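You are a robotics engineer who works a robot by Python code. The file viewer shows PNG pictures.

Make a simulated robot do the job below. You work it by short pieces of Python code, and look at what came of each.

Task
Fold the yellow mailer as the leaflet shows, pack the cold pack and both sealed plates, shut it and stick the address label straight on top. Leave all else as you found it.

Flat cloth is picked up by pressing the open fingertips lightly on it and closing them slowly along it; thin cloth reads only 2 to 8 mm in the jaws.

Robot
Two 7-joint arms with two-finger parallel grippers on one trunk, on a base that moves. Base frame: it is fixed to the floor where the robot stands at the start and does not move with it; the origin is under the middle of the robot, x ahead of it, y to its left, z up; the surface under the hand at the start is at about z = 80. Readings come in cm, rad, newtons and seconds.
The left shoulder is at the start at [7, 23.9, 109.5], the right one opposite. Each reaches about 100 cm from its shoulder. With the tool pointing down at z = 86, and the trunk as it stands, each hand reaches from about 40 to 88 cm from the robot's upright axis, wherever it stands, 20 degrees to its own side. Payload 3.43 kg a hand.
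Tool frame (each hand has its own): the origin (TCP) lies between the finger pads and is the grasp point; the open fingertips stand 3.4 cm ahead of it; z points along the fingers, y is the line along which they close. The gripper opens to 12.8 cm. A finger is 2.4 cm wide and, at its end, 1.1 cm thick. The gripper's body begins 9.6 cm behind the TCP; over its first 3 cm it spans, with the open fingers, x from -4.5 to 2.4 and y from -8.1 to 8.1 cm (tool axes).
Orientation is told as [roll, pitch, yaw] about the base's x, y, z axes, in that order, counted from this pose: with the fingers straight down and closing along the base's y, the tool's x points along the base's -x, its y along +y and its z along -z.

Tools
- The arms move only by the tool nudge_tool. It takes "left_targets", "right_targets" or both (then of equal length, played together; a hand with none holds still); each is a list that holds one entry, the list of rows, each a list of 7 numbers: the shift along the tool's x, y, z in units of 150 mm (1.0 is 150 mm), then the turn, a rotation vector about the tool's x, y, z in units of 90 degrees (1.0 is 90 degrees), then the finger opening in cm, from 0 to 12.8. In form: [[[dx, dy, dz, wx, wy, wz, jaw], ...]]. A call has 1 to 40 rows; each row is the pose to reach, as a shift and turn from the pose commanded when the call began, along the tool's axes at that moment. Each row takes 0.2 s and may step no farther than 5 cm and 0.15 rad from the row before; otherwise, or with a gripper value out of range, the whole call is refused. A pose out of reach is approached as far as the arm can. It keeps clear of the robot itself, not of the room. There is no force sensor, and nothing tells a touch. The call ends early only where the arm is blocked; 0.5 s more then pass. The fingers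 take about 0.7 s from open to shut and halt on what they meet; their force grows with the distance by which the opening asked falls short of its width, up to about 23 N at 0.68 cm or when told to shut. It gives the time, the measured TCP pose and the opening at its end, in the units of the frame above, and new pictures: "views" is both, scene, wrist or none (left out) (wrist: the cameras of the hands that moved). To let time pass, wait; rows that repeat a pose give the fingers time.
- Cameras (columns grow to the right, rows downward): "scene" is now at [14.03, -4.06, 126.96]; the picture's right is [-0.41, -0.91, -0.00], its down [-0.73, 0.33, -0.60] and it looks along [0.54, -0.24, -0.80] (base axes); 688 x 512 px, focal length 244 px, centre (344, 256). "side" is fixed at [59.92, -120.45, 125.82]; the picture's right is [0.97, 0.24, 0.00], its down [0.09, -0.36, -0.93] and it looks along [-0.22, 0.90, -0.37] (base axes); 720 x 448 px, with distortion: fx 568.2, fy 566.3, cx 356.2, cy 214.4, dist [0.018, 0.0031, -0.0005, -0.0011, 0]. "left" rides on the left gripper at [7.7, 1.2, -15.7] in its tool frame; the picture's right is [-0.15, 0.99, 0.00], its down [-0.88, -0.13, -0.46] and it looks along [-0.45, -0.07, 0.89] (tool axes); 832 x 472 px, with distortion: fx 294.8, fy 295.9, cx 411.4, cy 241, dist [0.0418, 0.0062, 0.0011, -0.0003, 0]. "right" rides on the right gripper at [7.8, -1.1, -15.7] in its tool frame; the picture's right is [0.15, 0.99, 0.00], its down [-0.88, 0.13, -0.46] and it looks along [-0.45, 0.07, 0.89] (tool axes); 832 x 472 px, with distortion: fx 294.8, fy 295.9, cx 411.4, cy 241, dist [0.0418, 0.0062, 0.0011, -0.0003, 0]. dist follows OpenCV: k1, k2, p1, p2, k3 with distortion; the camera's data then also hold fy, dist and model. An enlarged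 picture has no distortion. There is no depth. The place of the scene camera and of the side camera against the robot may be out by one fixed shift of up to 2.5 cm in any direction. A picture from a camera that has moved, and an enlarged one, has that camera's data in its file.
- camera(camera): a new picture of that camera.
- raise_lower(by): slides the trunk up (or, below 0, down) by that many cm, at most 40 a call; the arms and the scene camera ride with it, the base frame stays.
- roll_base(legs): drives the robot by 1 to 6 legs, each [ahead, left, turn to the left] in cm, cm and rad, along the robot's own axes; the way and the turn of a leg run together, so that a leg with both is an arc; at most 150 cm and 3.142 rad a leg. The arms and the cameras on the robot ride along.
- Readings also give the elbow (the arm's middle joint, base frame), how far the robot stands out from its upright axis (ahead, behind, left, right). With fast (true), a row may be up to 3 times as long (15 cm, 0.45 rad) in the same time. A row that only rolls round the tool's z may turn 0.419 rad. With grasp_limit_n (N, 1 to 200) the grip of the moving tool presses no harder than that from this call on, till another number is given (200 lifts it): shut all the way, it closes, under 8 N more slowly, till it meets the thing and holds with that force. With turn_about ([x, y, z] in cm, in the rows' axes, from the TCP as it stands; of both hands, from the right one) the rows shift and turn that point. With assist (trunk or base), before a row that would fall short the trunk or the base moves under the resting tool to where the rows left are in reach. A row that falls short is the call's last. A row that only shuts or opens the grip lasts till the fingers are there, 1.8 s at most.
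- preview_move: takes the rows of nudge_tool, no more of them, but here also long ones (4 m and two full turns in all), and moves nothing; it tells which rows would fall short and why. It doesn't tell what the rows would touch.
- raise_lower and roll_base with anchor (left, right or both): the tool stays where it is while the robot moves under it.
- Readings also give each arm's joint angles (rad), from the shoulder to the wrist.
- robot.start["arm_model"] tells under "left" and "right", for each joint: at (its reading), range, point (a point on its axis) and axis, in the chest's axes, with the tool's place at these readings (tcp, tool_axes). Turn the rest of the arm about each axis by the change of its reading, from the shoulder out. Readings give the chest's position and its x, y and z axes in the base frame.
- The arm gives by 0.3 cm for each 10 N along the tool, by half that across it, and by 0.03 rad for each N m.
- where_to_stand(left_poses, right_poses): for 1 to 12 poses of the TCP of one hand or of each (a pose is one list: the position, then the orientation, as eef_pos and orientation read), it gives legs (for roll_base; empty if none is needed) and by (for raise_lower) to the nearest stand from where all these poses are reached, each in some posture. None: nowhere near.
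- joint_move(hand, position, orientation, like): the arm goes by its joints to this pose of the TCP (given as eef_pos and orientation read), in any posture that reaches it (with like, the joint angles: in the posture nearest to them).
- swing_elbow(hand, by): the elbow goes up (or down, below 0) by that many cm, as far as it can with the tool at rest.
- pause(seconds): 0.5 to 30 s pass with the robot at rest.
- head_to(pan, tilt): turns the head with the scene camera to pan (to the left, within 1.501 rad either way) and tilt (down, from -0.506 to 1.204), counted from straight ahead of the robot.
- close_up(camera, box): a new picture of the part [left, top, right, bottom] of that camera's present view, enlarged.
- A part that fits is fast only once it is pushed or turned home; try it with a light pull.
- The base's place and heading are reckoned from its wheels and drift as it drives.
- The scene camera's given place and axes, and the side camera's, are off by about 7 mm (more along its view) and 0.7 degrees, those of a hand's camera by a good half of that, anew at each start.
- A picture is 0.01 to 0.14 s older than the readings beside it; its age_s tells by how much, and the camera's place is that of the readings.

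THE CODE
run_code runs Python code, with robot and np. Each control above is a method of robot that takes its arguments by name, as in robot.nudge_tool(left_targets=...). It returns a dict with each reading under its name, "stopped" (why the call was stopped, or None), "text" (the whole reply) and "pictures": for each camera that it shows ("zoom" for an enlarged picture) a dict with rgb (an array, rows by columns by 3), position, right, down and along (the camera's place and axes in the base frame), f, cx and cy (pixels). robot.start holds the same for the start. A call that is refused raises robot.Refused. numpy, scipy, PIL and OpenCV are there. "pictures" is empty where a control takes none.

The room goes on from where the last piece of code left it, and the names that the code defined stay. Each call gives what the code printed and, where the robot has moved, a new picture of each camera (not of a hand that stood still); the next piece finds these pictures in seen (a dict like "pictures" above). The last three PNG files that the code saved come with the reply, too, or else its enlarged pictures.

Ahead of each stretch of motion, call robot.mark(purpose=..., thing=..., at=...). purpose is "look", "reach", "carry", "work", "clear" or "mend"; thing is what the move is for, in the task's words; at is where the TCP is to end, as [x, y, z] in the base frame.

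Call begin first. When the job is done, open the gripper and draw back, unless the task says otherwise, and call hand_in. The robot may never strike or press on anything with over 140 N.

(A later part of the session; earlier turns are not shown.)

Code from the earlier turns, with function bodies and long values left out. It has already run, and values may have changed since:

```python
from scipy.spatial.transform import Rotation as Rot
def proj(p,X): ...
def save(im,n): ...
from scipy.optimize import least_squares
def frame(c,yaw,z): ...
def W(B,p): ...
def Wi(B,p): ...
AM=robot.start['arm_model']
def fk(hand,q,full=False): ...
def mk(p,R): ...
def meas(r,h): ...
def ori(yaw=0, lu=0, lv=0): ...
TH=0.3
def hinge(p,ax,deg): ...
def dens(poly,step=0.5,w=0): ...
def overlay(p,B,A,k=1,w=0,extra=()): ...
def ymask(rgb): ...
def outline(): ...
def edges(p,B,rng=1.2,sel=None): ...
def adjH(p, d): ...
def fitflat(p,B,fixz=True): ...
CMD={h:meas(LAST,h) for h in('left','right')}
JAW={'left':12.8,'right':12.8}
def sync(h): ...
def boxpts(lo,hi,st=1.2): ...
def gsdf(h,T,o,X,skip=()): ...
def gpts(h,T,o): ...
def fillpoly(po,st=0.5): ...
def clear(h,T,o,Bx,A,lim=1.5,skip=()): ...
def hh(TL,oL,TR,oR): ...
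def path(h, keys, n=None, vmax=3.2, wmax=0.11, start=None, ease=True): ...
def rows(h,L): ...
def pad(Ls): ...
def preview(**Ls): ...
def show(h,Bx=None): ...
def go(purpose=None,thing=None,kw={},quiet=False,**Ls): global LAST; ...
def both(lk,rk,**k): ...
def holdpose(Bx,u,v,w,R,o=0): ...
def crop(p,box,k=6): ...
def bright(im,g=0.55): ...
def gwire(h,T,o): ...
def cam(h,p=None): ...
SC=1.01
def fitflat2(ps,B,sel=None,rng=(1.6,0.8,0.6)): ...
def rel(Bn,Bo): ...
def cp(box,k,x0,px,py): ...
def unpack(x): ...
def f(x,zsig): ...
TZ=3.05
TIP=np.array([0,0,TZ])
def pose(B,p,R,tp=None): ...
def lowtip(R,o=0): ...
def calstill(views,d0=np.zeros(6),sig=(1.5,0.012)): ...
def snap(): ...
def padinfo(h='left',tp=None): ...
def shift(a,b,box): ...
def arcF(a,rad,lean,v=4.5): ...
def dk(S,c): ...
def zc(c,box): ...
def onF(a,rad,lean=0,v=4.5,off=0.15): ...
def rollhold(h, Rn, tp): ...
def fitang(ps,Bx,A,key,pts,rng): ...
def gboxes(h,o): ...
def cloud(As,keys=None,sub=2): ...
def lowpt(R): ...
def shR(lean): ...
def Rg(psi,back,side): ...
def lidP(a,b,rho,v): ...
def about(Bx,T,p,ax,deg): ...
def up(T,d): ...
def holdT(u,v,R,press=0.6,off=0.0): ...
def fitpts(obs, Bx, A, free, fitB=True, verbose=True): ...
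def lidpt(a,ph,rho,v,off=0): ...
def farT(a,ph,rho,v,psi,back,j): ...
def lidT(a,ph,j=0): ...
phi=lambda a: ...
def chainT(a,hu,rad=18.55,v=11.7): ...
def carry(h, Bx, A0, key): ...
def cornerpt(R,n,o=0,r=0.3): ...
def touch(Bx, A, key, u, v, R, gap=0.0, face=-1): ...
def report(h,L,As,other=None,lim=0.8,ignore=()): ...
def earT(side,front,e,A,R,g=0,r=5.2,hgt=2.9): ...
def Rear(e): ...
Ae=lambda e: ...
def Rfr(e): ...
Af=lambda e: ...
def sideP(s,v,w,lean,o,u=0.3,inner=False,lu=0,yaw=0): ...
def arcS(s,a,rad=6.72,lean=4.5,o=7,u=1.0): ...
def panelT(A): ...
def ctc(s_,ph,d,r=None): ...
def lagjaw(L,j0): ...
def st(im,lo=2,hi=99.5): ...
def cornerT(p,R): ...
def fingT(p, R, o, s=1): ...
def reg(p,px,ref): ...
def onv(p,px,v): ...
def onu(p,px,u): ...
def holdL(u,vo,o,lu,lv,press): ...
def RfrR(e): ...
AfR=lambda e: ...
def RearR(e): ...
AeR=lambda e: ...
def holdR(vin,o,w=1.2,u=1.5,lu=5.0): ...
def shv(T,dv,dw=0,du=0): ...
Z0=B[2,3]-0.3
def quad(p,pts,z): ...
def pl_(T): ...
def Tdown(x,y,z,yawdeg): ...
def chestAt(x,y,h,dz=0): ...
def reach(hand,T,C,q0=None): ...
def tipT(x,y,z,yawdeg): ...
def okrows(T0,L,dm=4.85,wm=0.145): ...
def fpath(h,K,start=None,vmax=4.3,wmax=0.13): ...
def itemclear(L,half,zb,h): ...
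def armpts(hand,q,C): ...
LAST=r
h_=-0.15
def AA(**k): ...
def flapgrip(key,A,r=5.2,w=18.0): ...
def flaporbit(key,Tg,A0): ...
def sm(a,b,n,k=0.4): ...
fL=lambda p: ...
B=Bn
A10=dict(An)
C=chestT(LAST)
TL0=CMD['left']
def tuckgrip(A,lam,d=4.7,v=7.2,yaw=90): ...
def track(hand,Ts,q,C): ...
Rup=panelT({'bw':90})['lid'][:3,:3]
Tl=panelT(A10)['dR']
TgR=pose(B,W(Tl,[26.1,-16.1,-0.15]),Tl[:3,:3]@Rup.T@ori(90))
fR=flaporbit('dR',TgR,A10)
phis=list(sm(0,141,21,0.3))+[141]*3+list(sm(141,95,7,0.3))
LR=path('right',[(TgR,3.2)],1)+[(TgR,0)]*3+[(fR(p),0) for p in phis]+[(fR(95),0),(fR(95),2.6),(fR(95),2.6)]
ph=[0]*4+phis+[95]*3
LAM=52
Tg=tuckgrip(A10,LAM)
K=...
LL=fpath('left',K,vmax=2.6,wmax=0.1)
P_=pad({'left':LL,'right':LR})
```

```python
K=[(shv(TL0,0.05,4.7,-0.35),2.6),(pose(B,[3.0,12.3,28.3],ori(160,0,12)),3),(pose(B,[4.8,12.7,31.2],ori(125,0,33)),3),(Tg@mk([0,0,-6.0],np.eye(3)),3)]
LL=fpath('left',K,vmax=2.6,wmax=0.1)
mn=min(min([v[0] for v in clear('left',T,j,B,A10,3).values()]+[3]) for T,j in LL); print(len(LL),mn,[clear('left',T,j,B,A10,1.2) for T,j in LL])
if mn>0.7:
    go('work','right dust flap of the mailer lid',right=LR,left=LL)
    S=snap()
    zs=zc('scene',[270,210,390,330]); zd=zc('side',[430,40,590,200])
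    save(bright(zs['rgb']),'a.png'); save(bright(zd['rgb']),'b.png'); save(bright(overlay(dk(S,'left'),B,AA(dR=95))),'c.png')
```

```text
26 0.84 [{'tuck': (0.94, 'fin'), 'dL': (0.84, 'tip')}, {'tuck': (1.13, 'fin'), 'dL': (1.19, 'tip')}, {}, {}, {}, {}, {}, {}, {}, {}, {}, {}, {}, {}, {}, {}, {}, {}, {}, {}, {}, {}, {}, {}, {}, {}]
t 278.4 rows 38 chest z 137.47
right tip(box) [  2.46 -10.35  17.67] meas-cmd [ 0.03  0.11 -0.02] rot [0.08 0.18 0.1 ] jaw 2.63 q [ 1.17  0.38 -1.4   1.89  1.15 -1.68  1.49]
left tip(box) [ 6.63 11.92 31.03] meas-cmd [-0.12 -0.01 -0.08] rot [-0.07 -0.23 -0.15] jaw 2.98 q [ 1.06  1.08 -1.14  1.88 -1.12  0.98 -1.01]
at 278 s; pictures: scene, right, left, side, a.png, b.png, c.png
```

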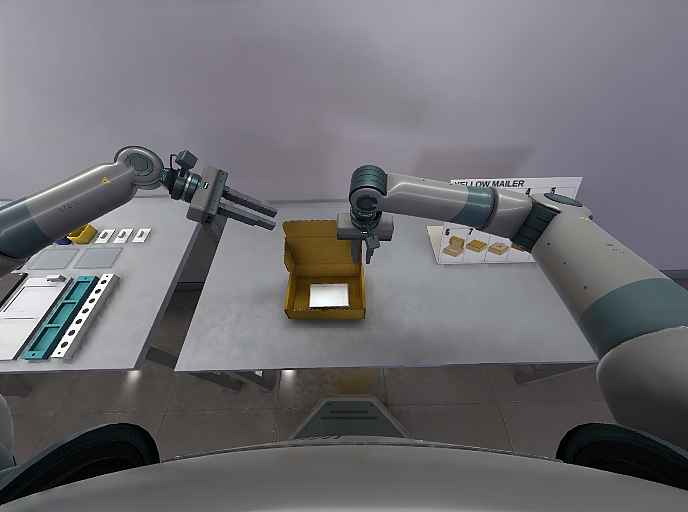

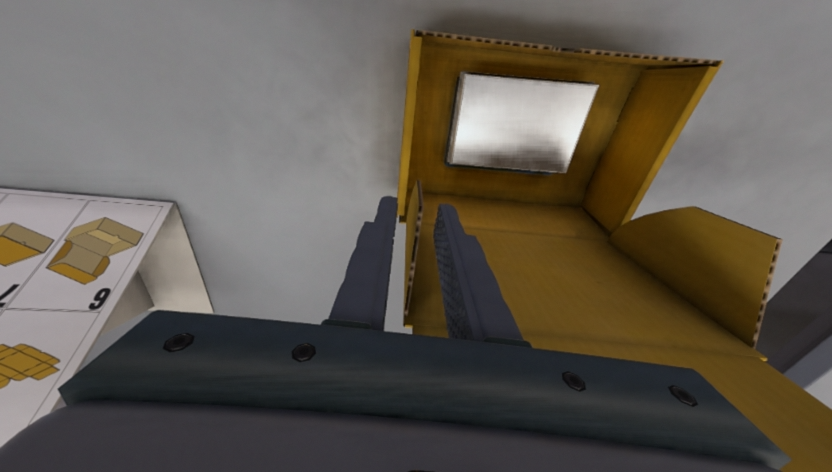

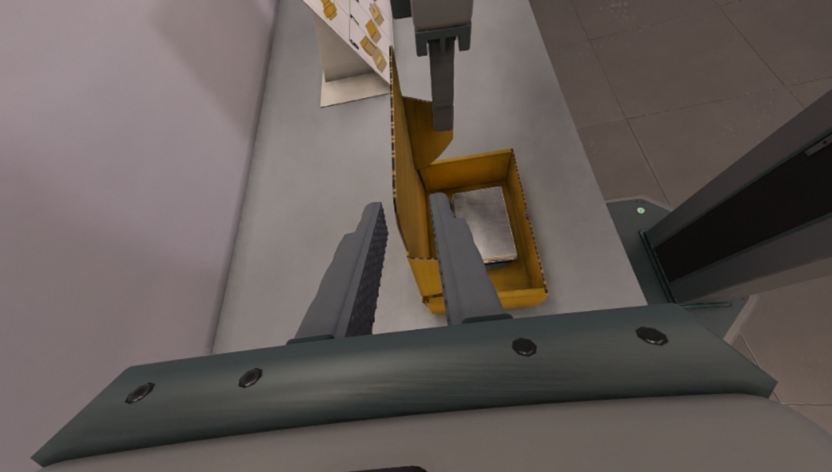

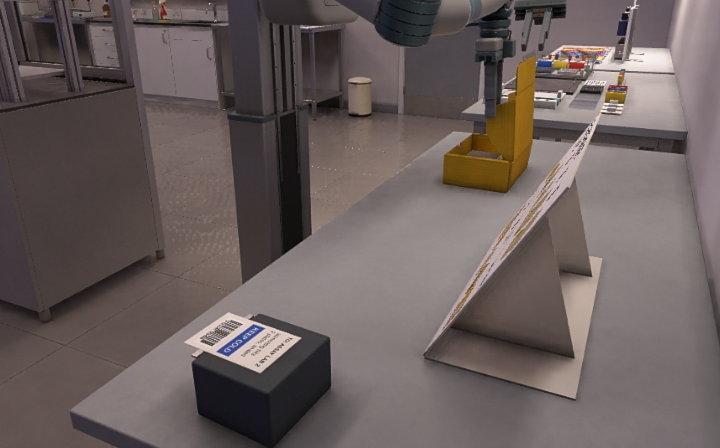

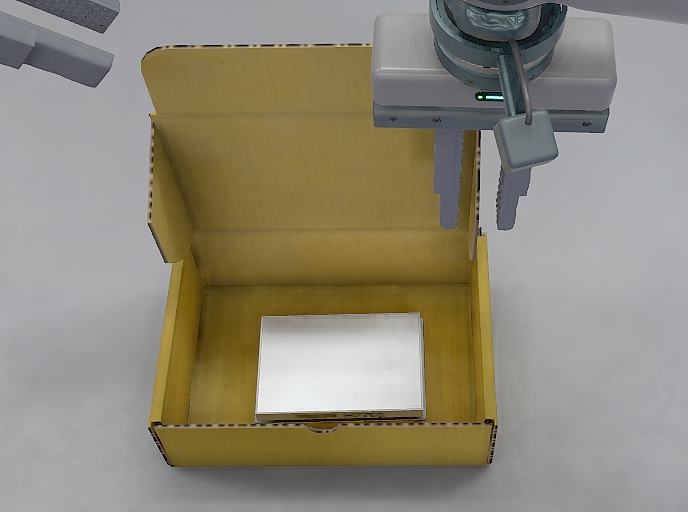

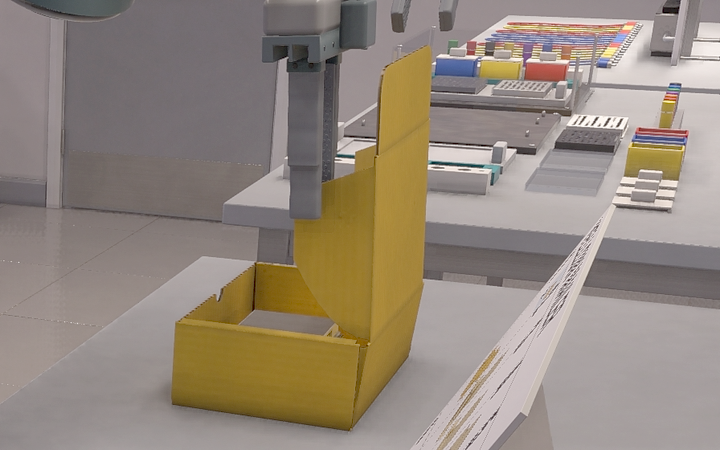

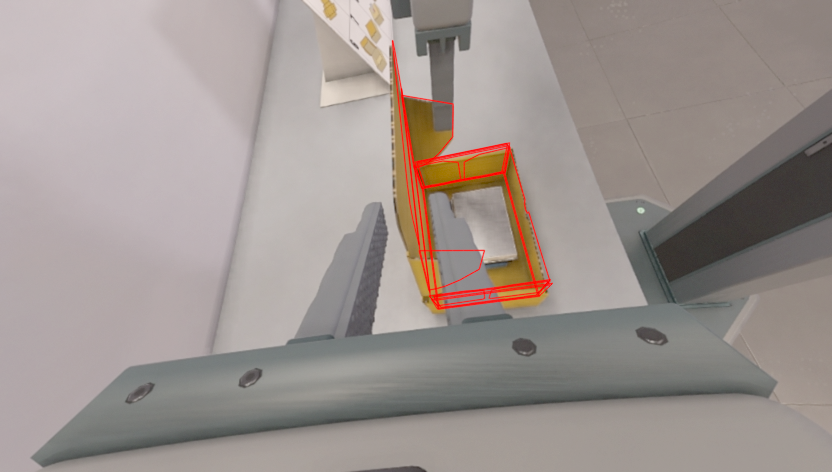

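```python
cl,cr=dk(S,'left'),dk(S,'right')
obs=[(zs,'sL',(-7.95,11.85,-0.3),(167,465)),(zs,'sR',(-7.95,-11.85,-0.3),(492,463)),(zs,'sL',(-7.95,19.4,-0.3),(148,426)),(zs,'sR',(-7.95,-19.4,-0.3),(497,423)),(zs,'lid',(30.5,10.85,h_),(150,114)),(zs,'tuck',(37.4,8.4,h_),(170,46)),(zs,'dL',(27.65,17.3,h_),(149,223)),(zs,'dL',(21.9,17.3,h_),(166,262)),(zs,'dR',(21.9,-17.3,h_),(473,260)),
(zd,'sR',(-7.95,-19.4,-0.3),(175,322)),(zd,'sR',(-7.95,-11.85,-0.3),(172,402)),(zd,'sR',(7.95,-11.85,-0.3),(351,429)),(zd,'sR',(7.95,-19.4,-0.3),(358,346)),(zd,'lid',(30.5,-10.85,h_),(377,155)),(zd,'tuck',(37.4,-8.4,h_),(390,63)),(zd,'tuck',(37.4,8.4,h_),(428,44)),
(cr,'sR',(-7.95,-19.4,-0.3),(414,30)),(cr,'sL',(-7.95,19.4,-0.3),(721,62)),(cr,'dL',(27.65,17.3,h_),(779,239)),(cr,'dL',(21.9,17.3,h_),(695,207)),(cr,'lid',(30.5,10.85,h_),(766,359)),(cr,'dR',(27.65,-17.3,h_),(422,205)),(cr,'dR',(21.9,-17.3,h_),(419,180)),
(cl,'sR',(-7.95,-19.4,-0.3),(513,149)),(cl,'sL',(-7.95,19.4,-0.3),(548,291)),(cl,'lid',(30.5,10.85,h_),(408,259)),(cl,'tuck',(37.4,-8.4,h_),(392,52))]
Bn,An=fitpts(obs,B,AA(dR=93),['lid','tuck','dL','dR','bw'])
T=panelT(An)
for k,q in (('lid',(15.35,10.9)),('lid',(30.8,10.9)),('tuck',(37.77,0))): print(k,W(T[k],[*q,-0.15]))
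print(Wi(Bn,W(meas(LAST,'left'),TIP)),Wi(Bn,W(meas(LAST,'right'),TIP)), np.degrees(np.arctan2(Bn[1,0],Bn[0,0])))
save(bright(overlay(zs,Bn,An)),'a.png'); save(bright(overlay(zc('left',[330,130,590,330]),Bn,An)),'b.png'); save(bright(overlay(cr,Bn,An)),'c.png')
```

```text
shift [ 0.29  0.52 -2.76] {'lid': 7.8, 'tuck': 0.9, 'dL': 91.2, 'dR': 93.8, 'bw': 85.7} res cm [0.02 0.37 0.44 0.02 0.16 0.43 0.22 0.02 0.34 0.2  0.21 0.24 0.25 0.29 0.47 0.08 0.78 0.76 0.07 0.48 0.34 0.07 0.17 0.77 0.27 0.63 0.95]
lid [ 8.43 10.9   7.3 ]
lid [ 7.48 10.9  22.72]
tuck [ 6.95  0.   29.67]
[ 5.78 11.68 31.03] [  2.69 -10.76  17.67] -13.712608598703941
at 278 s; pictures: a.png, b.png, c.png
```

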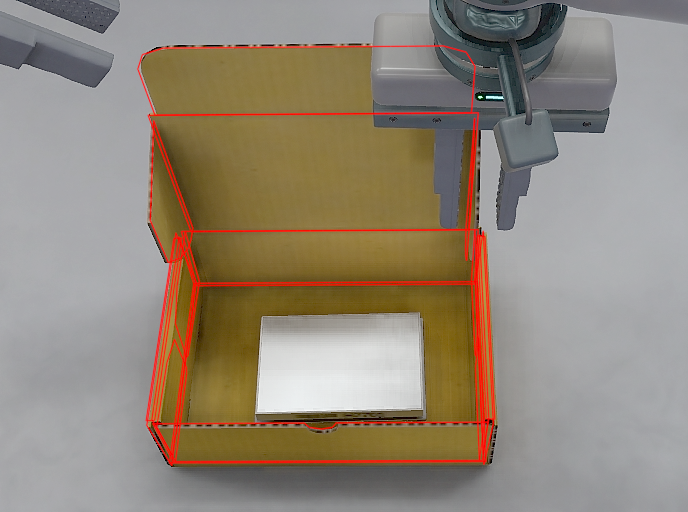

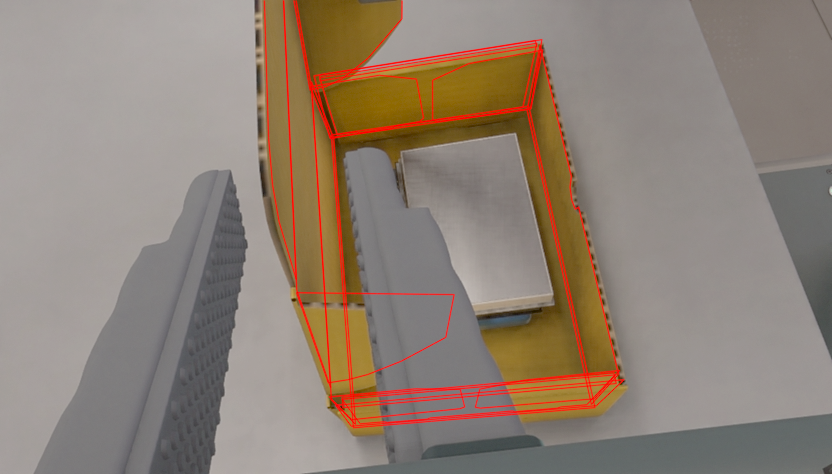

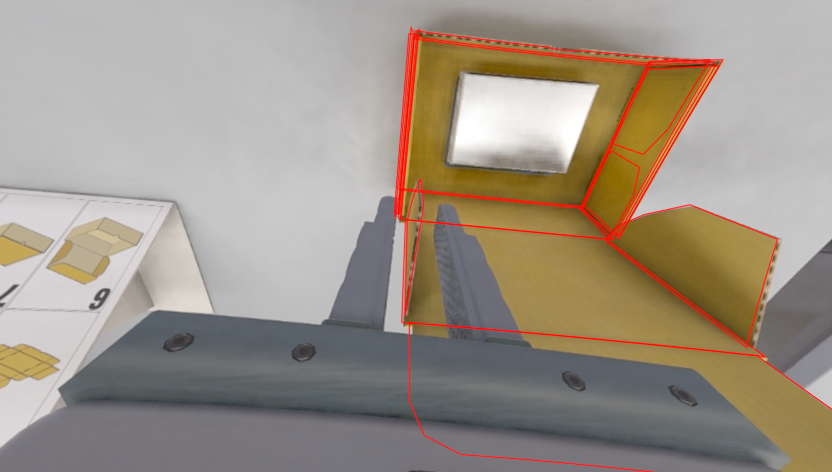

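```python
B=Bn; A10=dict(An); A10.update(dL=91.,dR=93.)
def AT(th,al,bw=None):
    bw=A10['bw'] if bw is None else bw
    return AA(bw=bw,lid=180-th-bw,tuck=al)
V0=-0.5
def clampT(A,gam,o,b=4.5,gap=-0.25):
    T=panelT(A)['tuck']; n=-T[:3,2]; P=W(T,[30.805+b,V0,-TH])
    return pose(B,P+n*(0.3+gap),ori(90,-gam,0),[0,o/2+0.3,TZ-0.3])
def backgap(T,A,o):
    p=Wi(panelT(A)['lid'],Wi(B,W(T,[0,-o/2-0.3,TZ-0.3]))); return round(-TH-p[2]-0.3,2),round(30.805-p[0],2)
def tucktip(A): return W(panelT(A)['tuck'],[37.774,0,-TH])
th0=180-A10['bw']-A10['lid']; print(th0)
for o in (5.4,5.7,6.0):
    print(o,[(th,backgap(clampT(AT(th,al),g,o),AT(th,al),o),tucktip(AT(th,al))[[0,2]].round(1)) for th,al,g in ((th0,98,0),(65,102,0),(50,104,0),(35,104,15),(26,104,24),(21.5,104,28.5))])
# left: pinch and fold
sync('left'); sync('right'); JAW['left']=3.; JAW['right']=2.6
Tg=shv(tuckgrip(A10,LAM),0.15,-0.15,0.1)
def tuckorb(al): return about(B,Tg,[7.58,0,22.57],[0,-1,0],al-A10['tuck'])
als=list(sm(A10['tuck'],98,15,0.3))
LL=path('left',[(Tg@mk([0,0,-3.0],np.eye(3)),3),(Tg,3)],5)+[(Tg,0)]*3+[(tuckorb(a),0) for a in als]
aa=[1]*8+als
O=5.7; Ah=AT(th0,98); TR0=CMD['right']; Tc=clampT(Ah,0,O)
K=[(shv(TR0,0,4.9,-0.45),2.6),(pose(B,[1.8,-12.6,28.5],ori(18)),3),(pose(B,[3.5,-9.5,31.5],ori(55)),4.5),(up(Tc,6),O),(up(Tc,0.8),O)]
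LR=fpath('right',K,vmax=2.6,wmax=0.11)
print(len(LL),len(LR),okrows(CMD['left'],LL),okrows(CMD['right'],LR))
P_=pad({'left':LL,'right':LR}); aa+= [98]*10
for i,((TL,jl),(TR,jr),p) in enumerate(zip(P_['left'],P_['right'],aa)):
    A_=AA(tuck=p)
    print(i,round(p),{k:v for k,v in clear('left',TL,max(jl,0.3),B,A_,1.5).items() if k!='tuck' or i<5},'| R',Wi(B,W(TR,TIP)),clear('right',TR,jr,B,A_,2),'hh',hh(TL,jl,TR,jr)[0])
preview(left=LL,right=LR)
```

```text
86.46811396243369
5.4 [(86.46811396243369, (np.float64(1.05), np.float64(0.8)), array([ 0.6, 21.5])), (65, (np.float64(0.54), np.float64(3.28)), array([-3.8, 17.2])), (50, (np.float64(-0.27), np.float64(4.75)), array([-5.7, 13.6])), (35, (np.float64(-0.27), np.float64(4.75)), array([-6.9,  9.7])), (26, (np.float64(-0.27), np.float64(4.75)), array([-7.1,  7.3])), (21.5, (np.float64(-0.27), np.float64(4.75)), array([-7. ,  6.1]))]
5.7 [(86.46811396243369, (np.float64(1.35), np.float64(0.82)), array([ 0.6, 21.5])), (65, (np.float64(0.82), np.float64(3.4)), array([-3.8, 17.2])), (50, (np.float64(-0.04), np.float64(4.94)), array([-5.7, 13.6])), (35, (np.float64(-0.04), np.float64(4.94)), array([-6.9,  9.7])), (26, (np.float64(-0.04), np.float64(4.94)), array([-7.1,  7.3])), (21.5, (np.float64(-0.04), np.float64(4.94)), array([-7. ,  6.1]))]
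6.0 [(86.46811396243369, (np.float64(1.65), np.float64(0.83)), array([ 0.6, 21.5])), (65, (np.float64(1.09), np.float64(3.53)), array([-3.8, 17.2])), (50, (np.float64(0.19), np.float64(5.14)), array([-5.7, 13.6])), (35, (np.float64(0.19), np.float64(5.14)), array([-6.9,  9.7])), (26, (np.float64(0.19), np.float64(5.14)), array([-7.1,  7.3])), (21.5, (np.float64(0.19), np.float64(5.14)), array([-7. ,  6.1]))]
23 23 True True
0 1 {} | R [  2.56 -10.72  19.15] {'dR': (1.05, 'tip')} hh 14.33
1 1 {'tuck': (1.42, 'tip')} | R [  2.42 -10.72  20.75] {'dR': (1.15, 'tip')} hh 13.92
2 1 {'tuck': (1.17, 'tip')} | R [  2.26 -10.75  22.36] {} hh 13.82
3 1 {'tuck': (1.14, 'tip')} | R [  2.1  -10.97  23.98] {} hh 14.13
4 1 {'tuck': (1.25, 'tip')} | R [  1.95 -11.54  25.68] {} hh 15.1
5 1 {} | R [  1.85 -12.21  27.25] {} hh 16.15
6 1 {} | R [  1.8  -12.59  28.4 ] {} hh 16.72
7 1 {} | R [  1.85 -12.52  29.16] {} hh 16.68
8 6 {} | R [  2.02 -12.23  29.86] {} hh 16.33
9 11 {} | R [  2.29 -11.77  30.48] {} hh 15.87
10 18 {} | R [  2.64 -11.17  30.98] {} hh 15.36
11 24 {} | R [  3.01 -10.47  31.33] {} hh 14.85
12 31 {} | R [ 3.39 -9.72 31.49] {} hh 14.33
13 38 {} | R [ 3.8  -8.72 31.43] {} hh 13.51
14 46 {} | R [ 4.35 -7.03 31.13] {} hh 12.0
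15 53 {} | R [ 4.94 -5.03 30.62] {} hh 10.25
16 61 {} | R [ 5.47 -3.11 29.95] {} hh 8.64
17 68 {} | R [ 5.89 -1.6  29.17] {} hh 7.45
18 75 {} | R [ 6.13 -0.7  28.34] {} hh 6.84
19 81 {} | R [ 6.18 -0.5  27.44] {} hh 6.73
20 88 {'dL': (0.9, 'fin')} | R [ 6.18 -0.5  25.96] {} hh 6.36
21 93 {'dL': (0.3, 'fin')} | R [ 6.18 -0.5  24.18] {'lid': (1.97, 'tip'), 'tuck': (1.77, 'tip')} hh 6.03
22 98 {'dL': (-0.23, 'fin')} | R [ 6.18 -0.5  22.52] {'lid': (1.39, 'tip'), 'tuck': (0.49, 'tip')} hh 5.92
every row is in reach
at 278 s; pictures: scene, side
```

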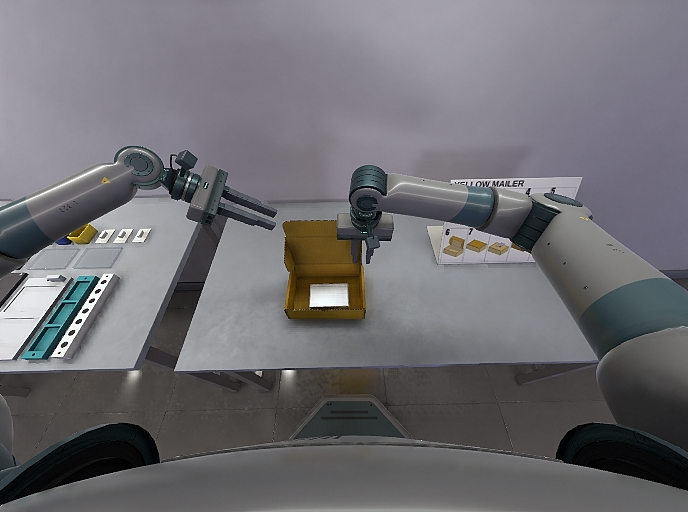

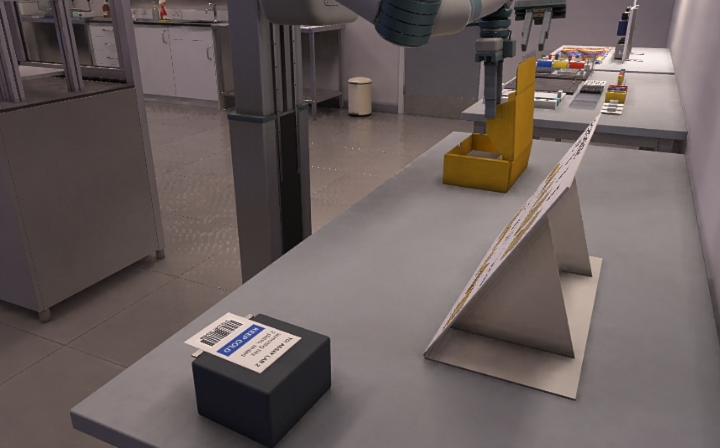

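```python
V0=-1.5
Tg=shv(tuckgrip(A10,LAM,d=4.9,v=5.0),0.15,-0.15,0.1)
LL=path('left',[(Tg@mk([0,0,-4.8],np.eye(3)),3),(Tg,3)],5)+[(Tg,0)]*3+[(tuckorb(a),0) for a in als]
Tc=clampT(Ah,0,O)
K=[(shv(TR0,0,4.9,-0.45),2.6),(pose(B,[1.8,-11.8,28.5],ori(18)),3),(pose(B,[3.5,-9.0,31.5],ori(55)),4.5),(up(Tc,6),O),(up(Tc,0.9),O)]
LR=fpath('right',K,vmax=2.6,wmax=0.11)
P_=pad({'left':LL,'right':LR}); ok=True
for i,((TL,jl),(TR,jr),p) in enumerate(zip(P_['left'],P_['right'],aa)):
    A_=AA(tuck=p); cL={k:v for k,v in clear('left',TL,max(jl,0.3),B,A_,1.5).items() if k!='tuck' or i<5}; cR=clear('right',TR,jr,B,A_,1.5); d=hh(TL,jl,TR,jr)[0]
    if cL or cR or d<5: print(i,round(p),cL,cR,d)
    if any(v[0]<0.5 for v in list(cL.values())+list(cR.values())) or d<2.5: ok=False
print(clear('left',LL[-1][0],2.5,B,AA(tuck=98),1.5))
r=preview(left=LL,right=LR)
if ok and 'every row' in r['text'] and okrows(CMD['left'],LL) and okrows(CMD['right'],LR):
    go('work','tuck flap of the mailer lid',left=LL,right=LR)
    S=snap(); zs=zc('scene',[270,210,390,330]); zd=zc('side',[430,40,590,200])
    save(bright(overlay(zs,B,Ah)),'a.png'); save(bright(overlay(zd,B,Ah)),'b.png'); save(bright(overlay(dk(S,'right'),B,Ah)),'c.png')
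```

```text
0 1 {} {'dR': (1.05, 'tip')} 13.74
1 1 {'tuck': (1.31, 'tip')} {'dR': (1.15, 'tip')} 12.55
2 1 {'tuck': (1.02, 'tip')} {} 11.83
3 1 {'tuck': (1.05, 'tip')} {} 12.02
4 1 {'tuck': (1.25, 'fin')} {} 12.59
20 88 {'dL': (1.22, 'fin')} {} 5.32
21 93 {'dL': (0.59, 'fin')} {} 4.9
22 98 {'dL': (0.25, 'fin')} {'lid': (1.4, 'tip'), 'tuck': (0.58, 'tip')} 4.75
{'tuck': (0.93, 'fin'), 'dL': (0.13, 'fin')}
every row is in reach
at 278 s; pictures: scene, side
```

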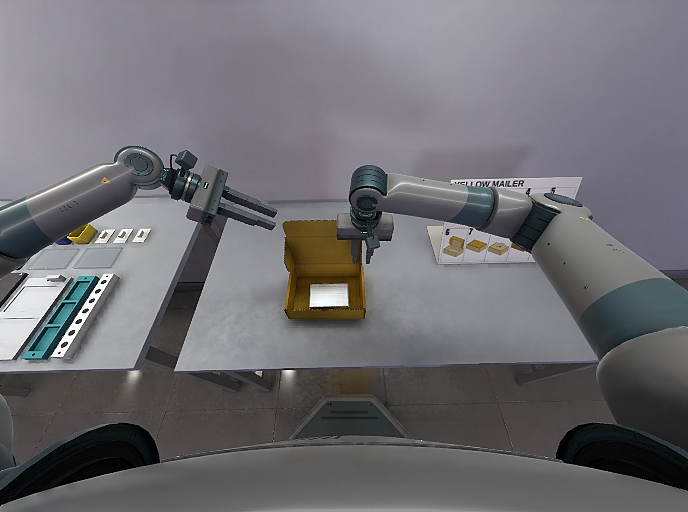

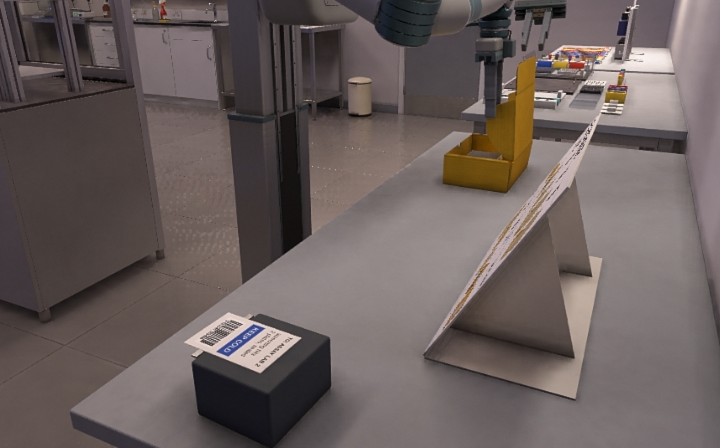

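```python
LAM=47; AH=95.; Ah=AT(th0,AH)
Tg=shv(tuckgrip(A10,LAM,d=4.8,v=5.0),0.15,-0.15,0.1)
als=list(sm(A10['tuck'],AH,15,0.3)); aa=[1]*8+als+[AH]*10
LL=path('left',[(Tg@mk([0,0,-4.6],np.eye(3)),3),(Tg,3)],5)+[(Tg,0)]*3+[(tuckorb(a),0) for a in als]
Tc=clampT(Ah,0,O)
K=[(shv(TR0,0,4.9,-0.45),2.6),(pose(B,[1.8,-11.8,28.5],ori(18)),3),(pose(B,[3.5,-9.0,31.5],ori(55)),4.5),(up(Tc,6),O),(up(Tc,0.9),O)]
LR=fpath('right',K,vmax=2.6,wmax=0.11)
P_=pad({'left':LL,'right':LR}); ok=True
for i,((TL,jl),(TR,jr),p) in enumerate(zip(P_['left'],P_['right'],aa)):
    A_=AA(tuck=p); cL={k:v for k,v in clear('left',TL,max(jl,0.3),B,A_,1.5).items() if k!='tuck' or i<5}; cR=clear('right',TR,jr,B,A_,1.5); d=hh(TL,jl,TR,jr)[0]
    if cL or cR or d<5: print(i,round(p),cL,cR,d)
    if any(v[0]<0.5 for v in list(cL.values())+list(cR.values())) or d<2.5: ok=False
print(clear('left',LL[-1][0],2.5,B,Ah,1.5))
r=preview(left=LL,right=LR)
if ok and 'every row' in r['text'] and okrows(CMD['left'],LL) and okrows(CMD['right'],LR):
    go('work','tuck flap of the mailer lid',left=LL,right=LR)
    S=snap(); zs=zc('scene',[270,210,390,330]); zd=zc('side',[430,40,590,200])
    save(bright(overlay(zs,B,Ah)),'a.png'); save(bright(overlay(zd,B,Ah)),'b.png'); save(bright(overlay(dk(S,'right'),B,Ah)),'c.png')
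```

```text
0 1 {} {'dR': (1.05, 'tip')} 13.6
1 1 {'tuck': (1.4, 'tip')} {'dR': (1.15, 'tip')} 12.28
2 1 {'tuck': (1.06, 'tip')} {} 11.56
3 1 {'tuck': (1.07, 'tip')} {} 11.89
4 1 {'tuck': (1.25, 'fin')} {} 12.53
21 90 {'dL': (1.19, 'fin')} {} 4.79
22 95 {'dL': (0.79, 'fin')} {'lid': (1.38, 'tip'), 'tuck': (0.61, 'tip')} 4.65
{'tuck': (0.93, 'tip'), 'dL': (0.71, 'fin')}
every row is in reach
t 284.3 rows 23 chest z 137.37
left tip(box) [ 2.85  5.15 21.84] meas-cmd [ 0.02 -0.   -0.02] rot [ 0.19  0.86 -0.08] jaw 0.2 q [ 0.04  0.81 -0.68  1.99 -2.79 -0.21 -1.4 ]
right tip(box) [ 6.09 -1.51 22.84] meas-cmd [-0.06 -0.01 -0.02] rot [-0.06  0.   -0.37] jaw 5.66 q [ 1.37  0.15 -1.49  1.59  1.37 -1.63 -0.14]
at 284 s; pictures: scene, right, left, side, a.png, b.png, c.png
```

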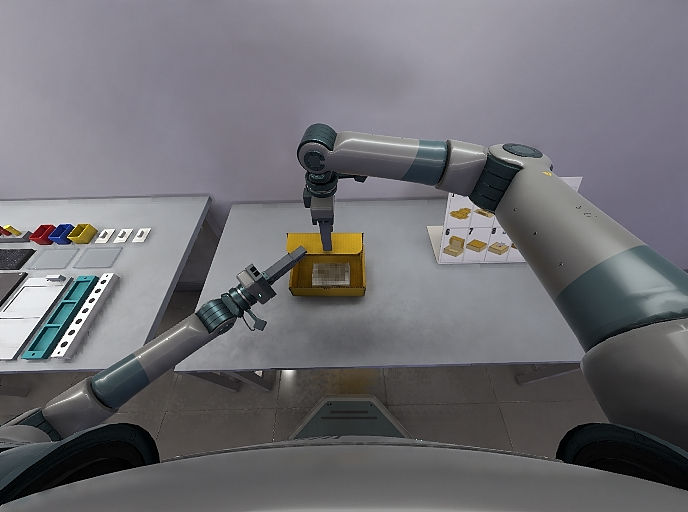

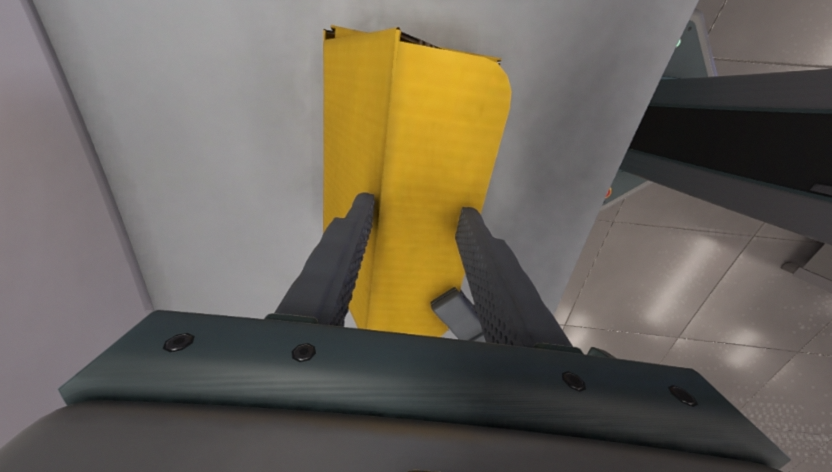

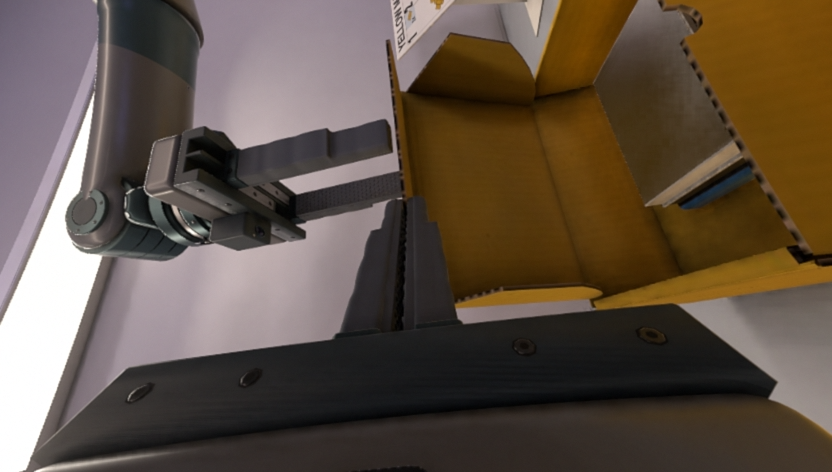

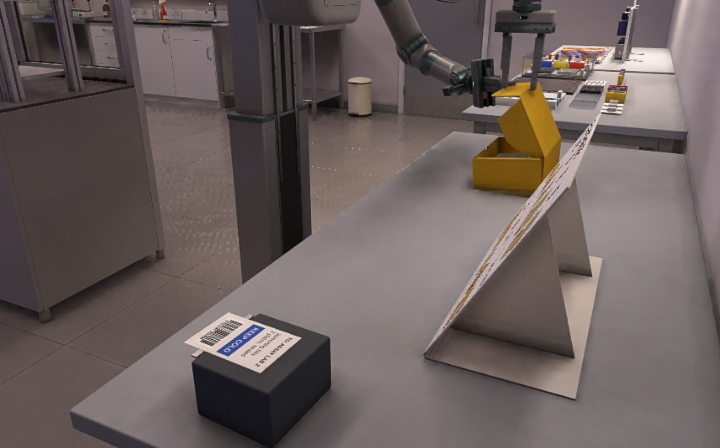

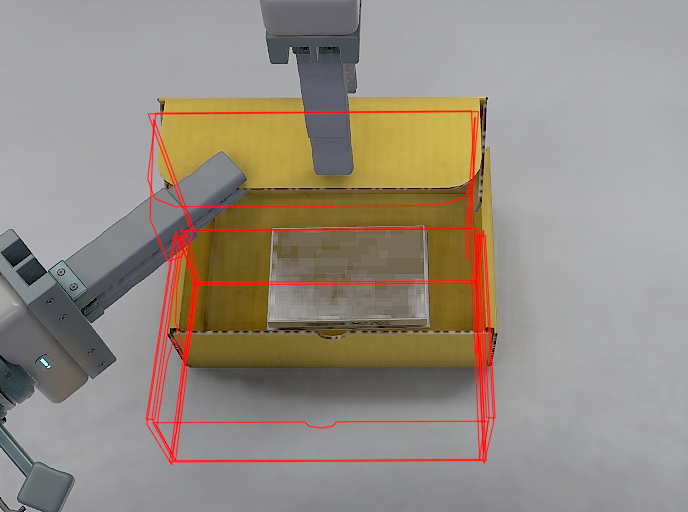

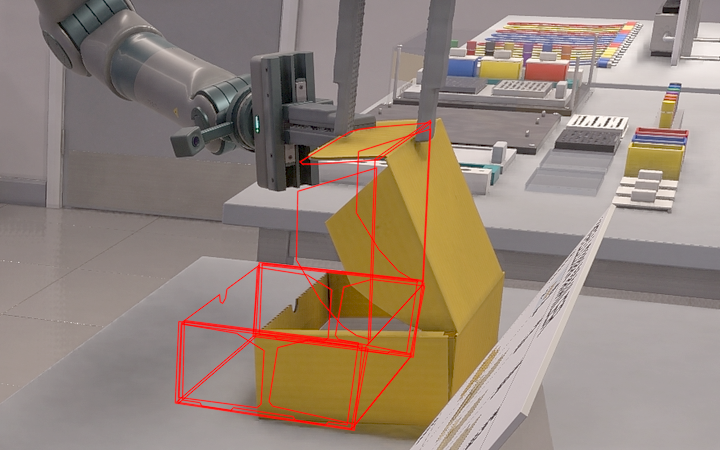

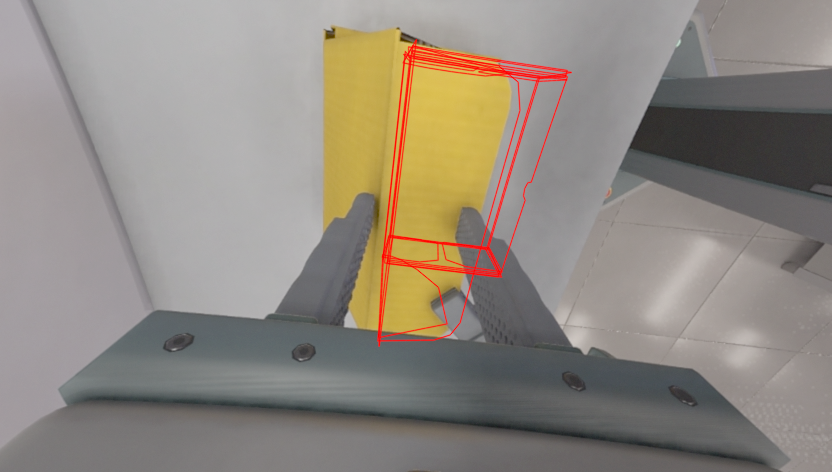

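```python
zs=zc('scene',[275,215,380,305]); zd=zc('side',[460,70,590,200]); zr=zc('right',[290,10,560,230])
save(bright(zs['rgb']),'a.png'); save(bright(zd['rgb']),'b.png'); save(bright(zr['rgb'],0.8),'c.png')
```

```text
at 284 s; pictures: a.png, b.png, c.png
```

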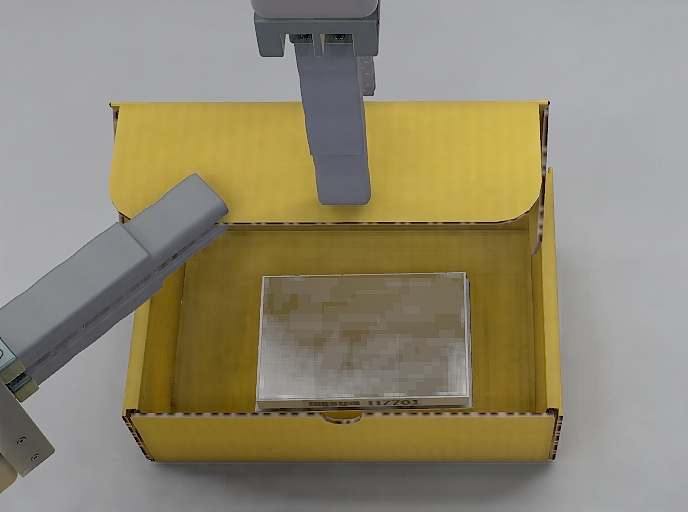

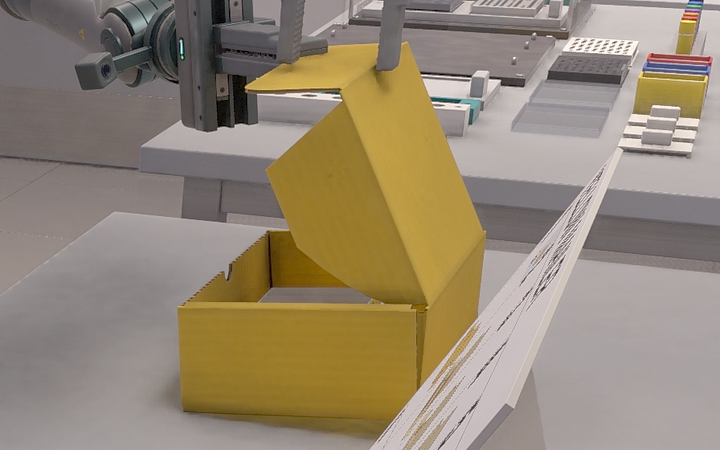

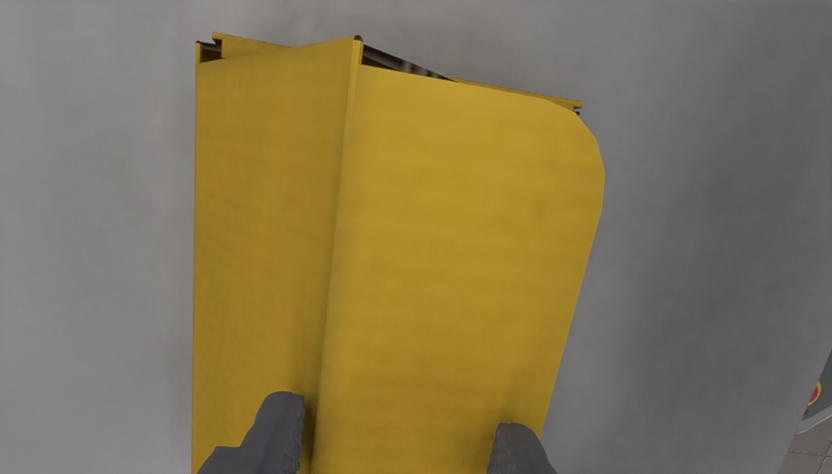

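```python
def fit2(obs,Bx,A,free,pitch0=0.,fitp=True):
    def stt(x):
        A2=dict(A); A2.update({k:float(v) for k,v in zip(free,x[4:])})
        Bf=Bx@frame(x[:2],np.radians(x[2]),0)
        return Bf,Bf@hinge([-8.03,0,-0.3],[0,-1,0],x[3]),A2
    def g(x):
        Bf,Bt,A2=stt(x); T=panelT(A2); o=[]
        for p,k,q,uv in obs:
            X=W(Bt@T[k],[q[0]*SC,q[1]*SC,q[2] if len(q)>2 else 0]); d=np.linalg.norm(X-p['position'])
            o+=list((proj(p,X)[0]-uv)*d/p['f']/0.15)
        return np.r_[o,x[:3]/np.array([20,5,10]),(x[3]-pitch0)/(20 if fitp else 0.01),(x[4:]-[A.get(k,0) for k in free])/60]
    s=least_squares(g,np.r_[0,0,0,pitch0,[A.get(k,0.) for k in free]],loss='soft_l1'); Bf,Bt,A2=stt(s.x)
    print('shift',s.x[:4],{k:round(A2[k],1) for k in free},'res cm',np.round(np.linalg.norm(s.fun[:2*len(obs)].reshape(-1,2),axis=1)*0.15,2))
    return Bf,Bt,A2,s.x[3]
cl=dk(S,'left')
obs=[(zs,'sL',(-7.95,19.4,-0.3),(122,414)),(zs,'sR',(-7.95,-19.4,-0.3),(563,413)),(zs,'sL',(-7.95,11.85,-0.3),(150,461)),(zs,'sR',(-7.95,-11.85,-0.3),(554,461)),(zs,'lid',(30.5,10.85,h_),(110,104)),(zs,'lid',(30.5,-10.85,h_),(548,103)),(zs,'tuck',(37.4,-8.4,h_),(497,223)),(zs,'sR',(7.95,-19.4,-0.3),(552,169)),(zs,'dR',(21.9,-17.3,h_),(535,254)),
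(zd,'sR',(-7.95,-19.4,-0.3),(178,308)),(zd,'sR',(-7.95,-11.85,-0.3),(182,411)),(zd,'sR',(7.95,-19.4,-0.3),(416,311)),(zd,'lid',(30.5,-10.85,h_),(341,90)),(zd,'tuck',(37.4,-8.4,h_),(245,88)),(zd,'dR',(27.65,-17.3,h_),(267,170)),(zd,'dR',(21.9,-17.3,h_),(298,246)),(zd,'lid',(30.5,10.85,h_),(406,43)),(zd,'bw',(15.2,11.6,h_),(485,232)),(zd,'bw',(15.2,-11.6,h_),(425,309)),
(zr,'lid',(30.5,-10.85,h_),(358,37)),(zr,'sR',(7.95,-19.4,-0.3),(213,33)),(zr,'sR',(-7.95,-19.4,-0.3),(582,102)),(zr,'bw',(15.2,-11.6,h_),(198,42)),(zr,'tuck',(37.4,-8.4,h_),(604,175)),(zr,'tuck',(35.4,-10.4,h_),(545,98)),
(cl,'dR',(27.65,-17.3,h_),(449,33)),(cl,'dR',(29.75,-10.85,h_),(407,91)),(cl,'bw',(15.2,11.6,h_),(591,303)),(cl,'tuck',(37.4,-8.4,h_),(388,41))]
Bf,Bt,An,pitch=fit2(obs,B@frame([7,0],0,0),AA(lid=30,tuck=72),['bw','lid','tuck','dR'],4.)
T=panelT(An)
for k,q in (('lid',(15.35,0)),('lid',(30.8,0)),('tuck',(37.77,0))): print(k,Wi(Bf,W(Bt@T[k],[*q,-0.15])))
print(Wi(Bf,W(meas(LAST,'left'),TIP)),Wi(Bf,W(meas(LAST,'right'),TIP)), np.degrees(np.arctan2(Bf[1,0],Bf[0,0])),'theta',180-An['bw']-An['lid']-pitch)
print('left tip in tuck',Wi(Bt@T['tuck'],W(meas(LAST,'left'),TIP))-[30.805,0,0], np.round((Bt@T['tuck'])[:3,:3].T@meas(LAST,'left')[:3,1],3))
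save(bright(overlay(zs,Bt,An)),'a.png'); save(bright(overlay(zd,Bt,An)),'b.png'); save(bright(overlay(cl,Bt,An)),'c.png')
```

```text
shift [ 0.92 -0.41 -0.02  6.34] {'bw': 85.4, 'lid': 25.7, 'tuck': 70.2, 'dR': 90.9} res cm [0.41 0.07 0.25 0.23 0.18 0.18 0.16 0.15 0.11 0.07 0.09 0.06 0.16 0.28 0.15 0.22 0.16 0.1  0.19 0.16 0.65 0.64 0.13 0.54 0.25 0.43 0.37 0.4  0.32]
lid [ 7.54 -0.    9.08]
lid [ 0.42 -0.   22.79]
tuck [-6.48  0.   21.87]
[-5.07  5.55 21.84] [-1.83 -1.1  22.84] -13.736428611235068 theta 62.5828568837756
left tip in tuck [5.57 5.55 0.07] [-0.  0.  1.]
at 284 s; pictures: a.png, b.png, c.png
```

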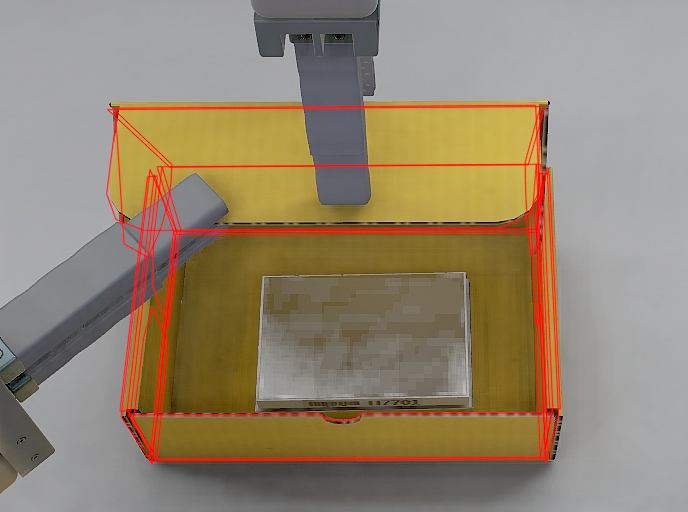

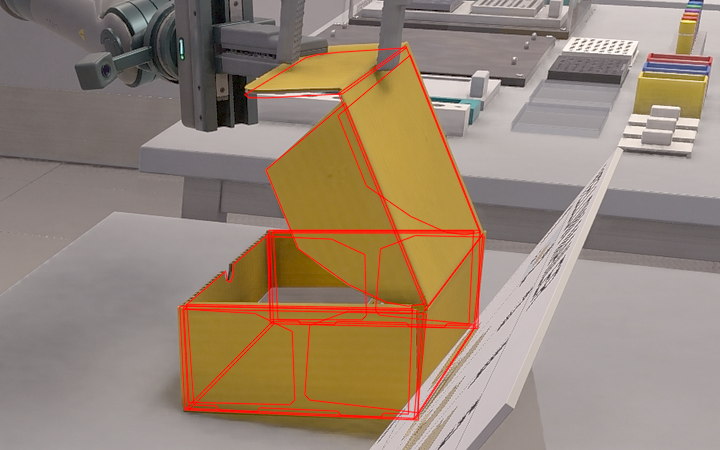

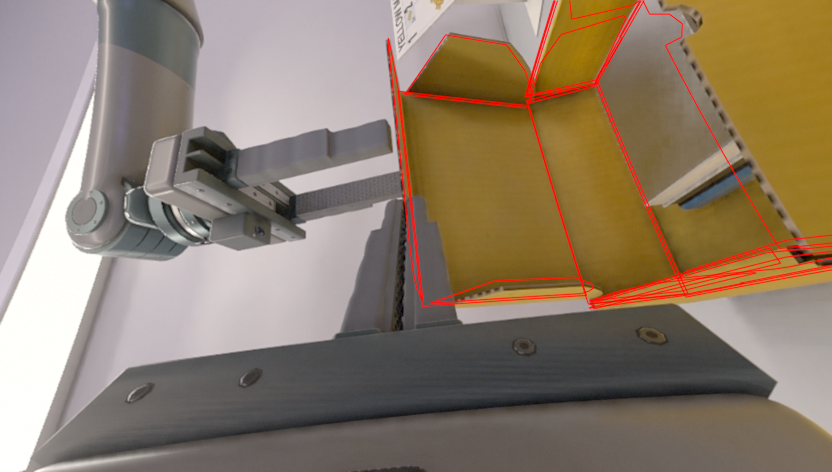

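```python
Bold=B.copy(); B=Bf; A10=dict(An); A10.update(dL=91.,dR=92.)
def Bp(p): return B@hinge([-8.03,0,-0.3],[0,-1,0],p)
GL=np.linalg.inv(Bp(pitch)@panelT(A10)['tuck'])@meas(LAST,'left')
offL=CMD['left'][:3,3]-meas(LAST,'left')[:3,3]
def leftT(p,A): T=Bp(p)@panelT(A)['tuck']@GL; T[:3,3]+=offL; return T
V0=-1.2
def backT(p,A,gam,o,a=4.3,gap=-0.25):
    T=np.linalg.inv(B)@Bp(p)@panelT(A)['lid']; n=-T[:3,2]; P=W(T,[30.805-a,V0,-TH])
    return pose(B,P+n*(0.3+gap),ori(90,-gam,0),[0,-o/2-0.3,TZ-0.3])
def frontgap(T,Bx,A,o):
    p=Wi(Bx@panelT(A)['tuck'],W(T,[0,o/2+0.3,TZ-0.3])); return round(float(-TH-p[2]-0.3),2),round(float(p[0]-30.805),2)
A1=AT(70,97)
for o in (5.2,5.4,5.6,5.8,6.4): print(o,frontgap(backT(0,A1,-19,o),B,A1,o))
KR=[(backT(pitch,A10,-14,7.2,a=1.6,gap=0.9),7.2),(backT(pitch,A10,-32,8,gap=0.1),8)]
LR=fpath('right',KR,vmax=2.0,wmax=0.11); nA=len(LR)
LL=[(CMD['left'],0)]*nA; ST=[(pitch,A10)]*nA
for s in sm(0,1,8,0.3):
    p=pitch*(1-min(1,s*1.4)); A_=AA(lid=A10['lid']+(A1['lid']-A10['lid'])*s,tuck=A10['tuck']+(97-A10['tuck'])*s); o=8-1.2*s
    LL.append((leftT(p,A_),0)); LR.append((backT(p,A_,-32+13*s,o,gap=0.1-0.35*min(1,3*s)),o)); ST.append((p,A_))
OC=5.4
for o in (6.3,5.85,OC):
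    LL.append(LL[-1]); LR.append((backT(0,A1,-19,o),o)); ST.append((0,A1))
LR=lagjaw(LR,JAW['right']); LL.append(LL[-1]); ST.append(ST[-1])
for i,((TL,jl),(TR,jr),(p,A_)) in enumerate(zip(LL,LR,ST)):
    jr=LR[min(i+1,len(LR)-1)][1]
    print(i,round(p,1),round(A_['tuck']),'R',clear('right',TR,jr,Bp(p),A_,1.5),frontgap(TR,Bp(p),A_,jr),'L',{k:v for k,v in clear('left',TL,0.3,Bp(p),A_,1.5).items() if k!='tuck'},'low',round(gpts('left',TL,0.3)[:,2].min()-Z0,1),'hh',hh(TL,0.3,TR,jr)[0])
print(okrows(CMD['left'],LL),okrows(CMD['right'],LR), Wi(B,LAST['left_elbow']))
preview(left=LL,right=LR)
```

```text
5.2 (-0.57, 4.35)
5.4 (-0.43, 4.49)
5.6 (-0.28, 4.63)
5.8 (-0.14, 4.77)
6.4 (0.29, 5.19)
0 6.3 70 R {'lid': (0.58, 'tip'), 'tuck': (0.75, 'tip')} (0.81, 5.33) L {} low 12.7 hh 4.67
1 6.3 70 R {'lid': (0.69, 'tip'), 'tuck': (1.0, 'tip')} (1.06, 5.4) L {} low 12.7 hh 4.72
2 6.3 70 R {'lid': (0.77, 'tip'), 'tuck': (1.27, 'tip')} (1.33, 5.44) L {} low 12.7 hh 4.79
3 6.3 70 R {'lid': (0.69, 'tip'), 'tuck': (1.4, 'tip')} (1.49, 5.28) L {} low 12.7 hh 4.86
4 6.3 70 R {'lid': (0.45, 'tip'), 'tuck': (1.35, 'tip')} (1.46, 5.07) L {} low 12.7 hh 4.89
5 6.3 70 R {'lid': (0.24, 'tip'), 'tuck': (1.22, 'tip')} (1.32, 4.85) L {} low 12.7 hh 4.9
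6 6.3 70 R {'lid': (0.1, 'tip'), 'tuck': (1.06, 'tip')} (1.17, 4.65) L {} low 12.7 hh 4.91
7 5.5 73 R {'lid': (0.01, 'tip'), 'tuck': (0.92, 'tip')} (1.02, 4.81) L {} low 12.2 hh 4.86
8 4.4 76 R {'lid': (-0.1, 'tip'), 'tuck': (0.74, 'tip')} (0.86, 5.0) L {} low 11.4 hh 4.81
9 3.2 80 R {'lid': (-0.2, 'tip'), 'tuck': (0.61, 'tip')} (0.71, 5.21) L {} low 10.4 hh 4.77
10 1.9 84 R {'lid': (-0.2, 'tip'), 'tuck': (0.52, 'tip')} (0.6, 5.31) L {} low 9.4 hh 4.75
11 0.6 87 R {'lid': (-0.2, 'tip'), 'tuck': (0.4, 'tip')} (0.51, 5.42) L {} low 8.1 hh 4.74
12 0.0 91 R {'lid': (-0.2, 'tip'), 'tuck': (0.37, 'tip')} (0.49, 5.47) L {'dL': (1.39, 'fin')} low 6.6 hh 4.74
13 0.0 94 R {'lid': (-0.2, 'tip'), 'tuck': (0.42, 'tip')} (0.54, 5.47) L {'dL': (1.15, 'fin')} low 5.1 hh 4.74
14 0.0 97 R {'lid': (-0.21, 'tip'), 'tuck': (0.46, 'tip')} (0.58, 5.47) L {'dL': (1.04, 'fin'), 'sL': (1.15, 'body'), 'rL': (1.16, 'body')} low 3.9 hh 4.75
15 0 97 R {'lid': (-0.21, 'tip'), 'tuck': (0.13, 'tip')} (0.22, 5.12) L {'dL': (1.04, 'fin'), 'sL': (1.15, 'body'), 'rL': (1.16, 'body')} low 3.9 hh 4.76
16 0 97 R {'lid': (-0.21, 'tip'), 'tuck': (-0.07, 'tip')} (-0.1, 4.81) L {'dL': (1.04, 'fin'), 'sL': (1.15, 'body'), 'rL': (1.16, 'body')} low 3.9 hh 4.81
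17 0 97 R {'lid': (-0.21, 'tip'), 'tuck': (-0.43, 'tip')} (-0.43, 4.49) L {'dL': (1.04, 'fin'), 'sL': (1.15, 'body'), 'rL': (1.16, 'body')} low 3.9 hh 4.88
18 0 97 R {'lid': (-0.21, 'tip'), 'tuck': (-0.43, 'tip')} (-0.43, 4.49) L {'dL': (1.04, 'fin'), 'sL': (1.15, 'body'), 'rL': (1.16, 'body')} low 3.9 hh 4.88
True True [-48.69  47.02  26.12]
every row is in reach
at 284 s; pictures: scene, side
```

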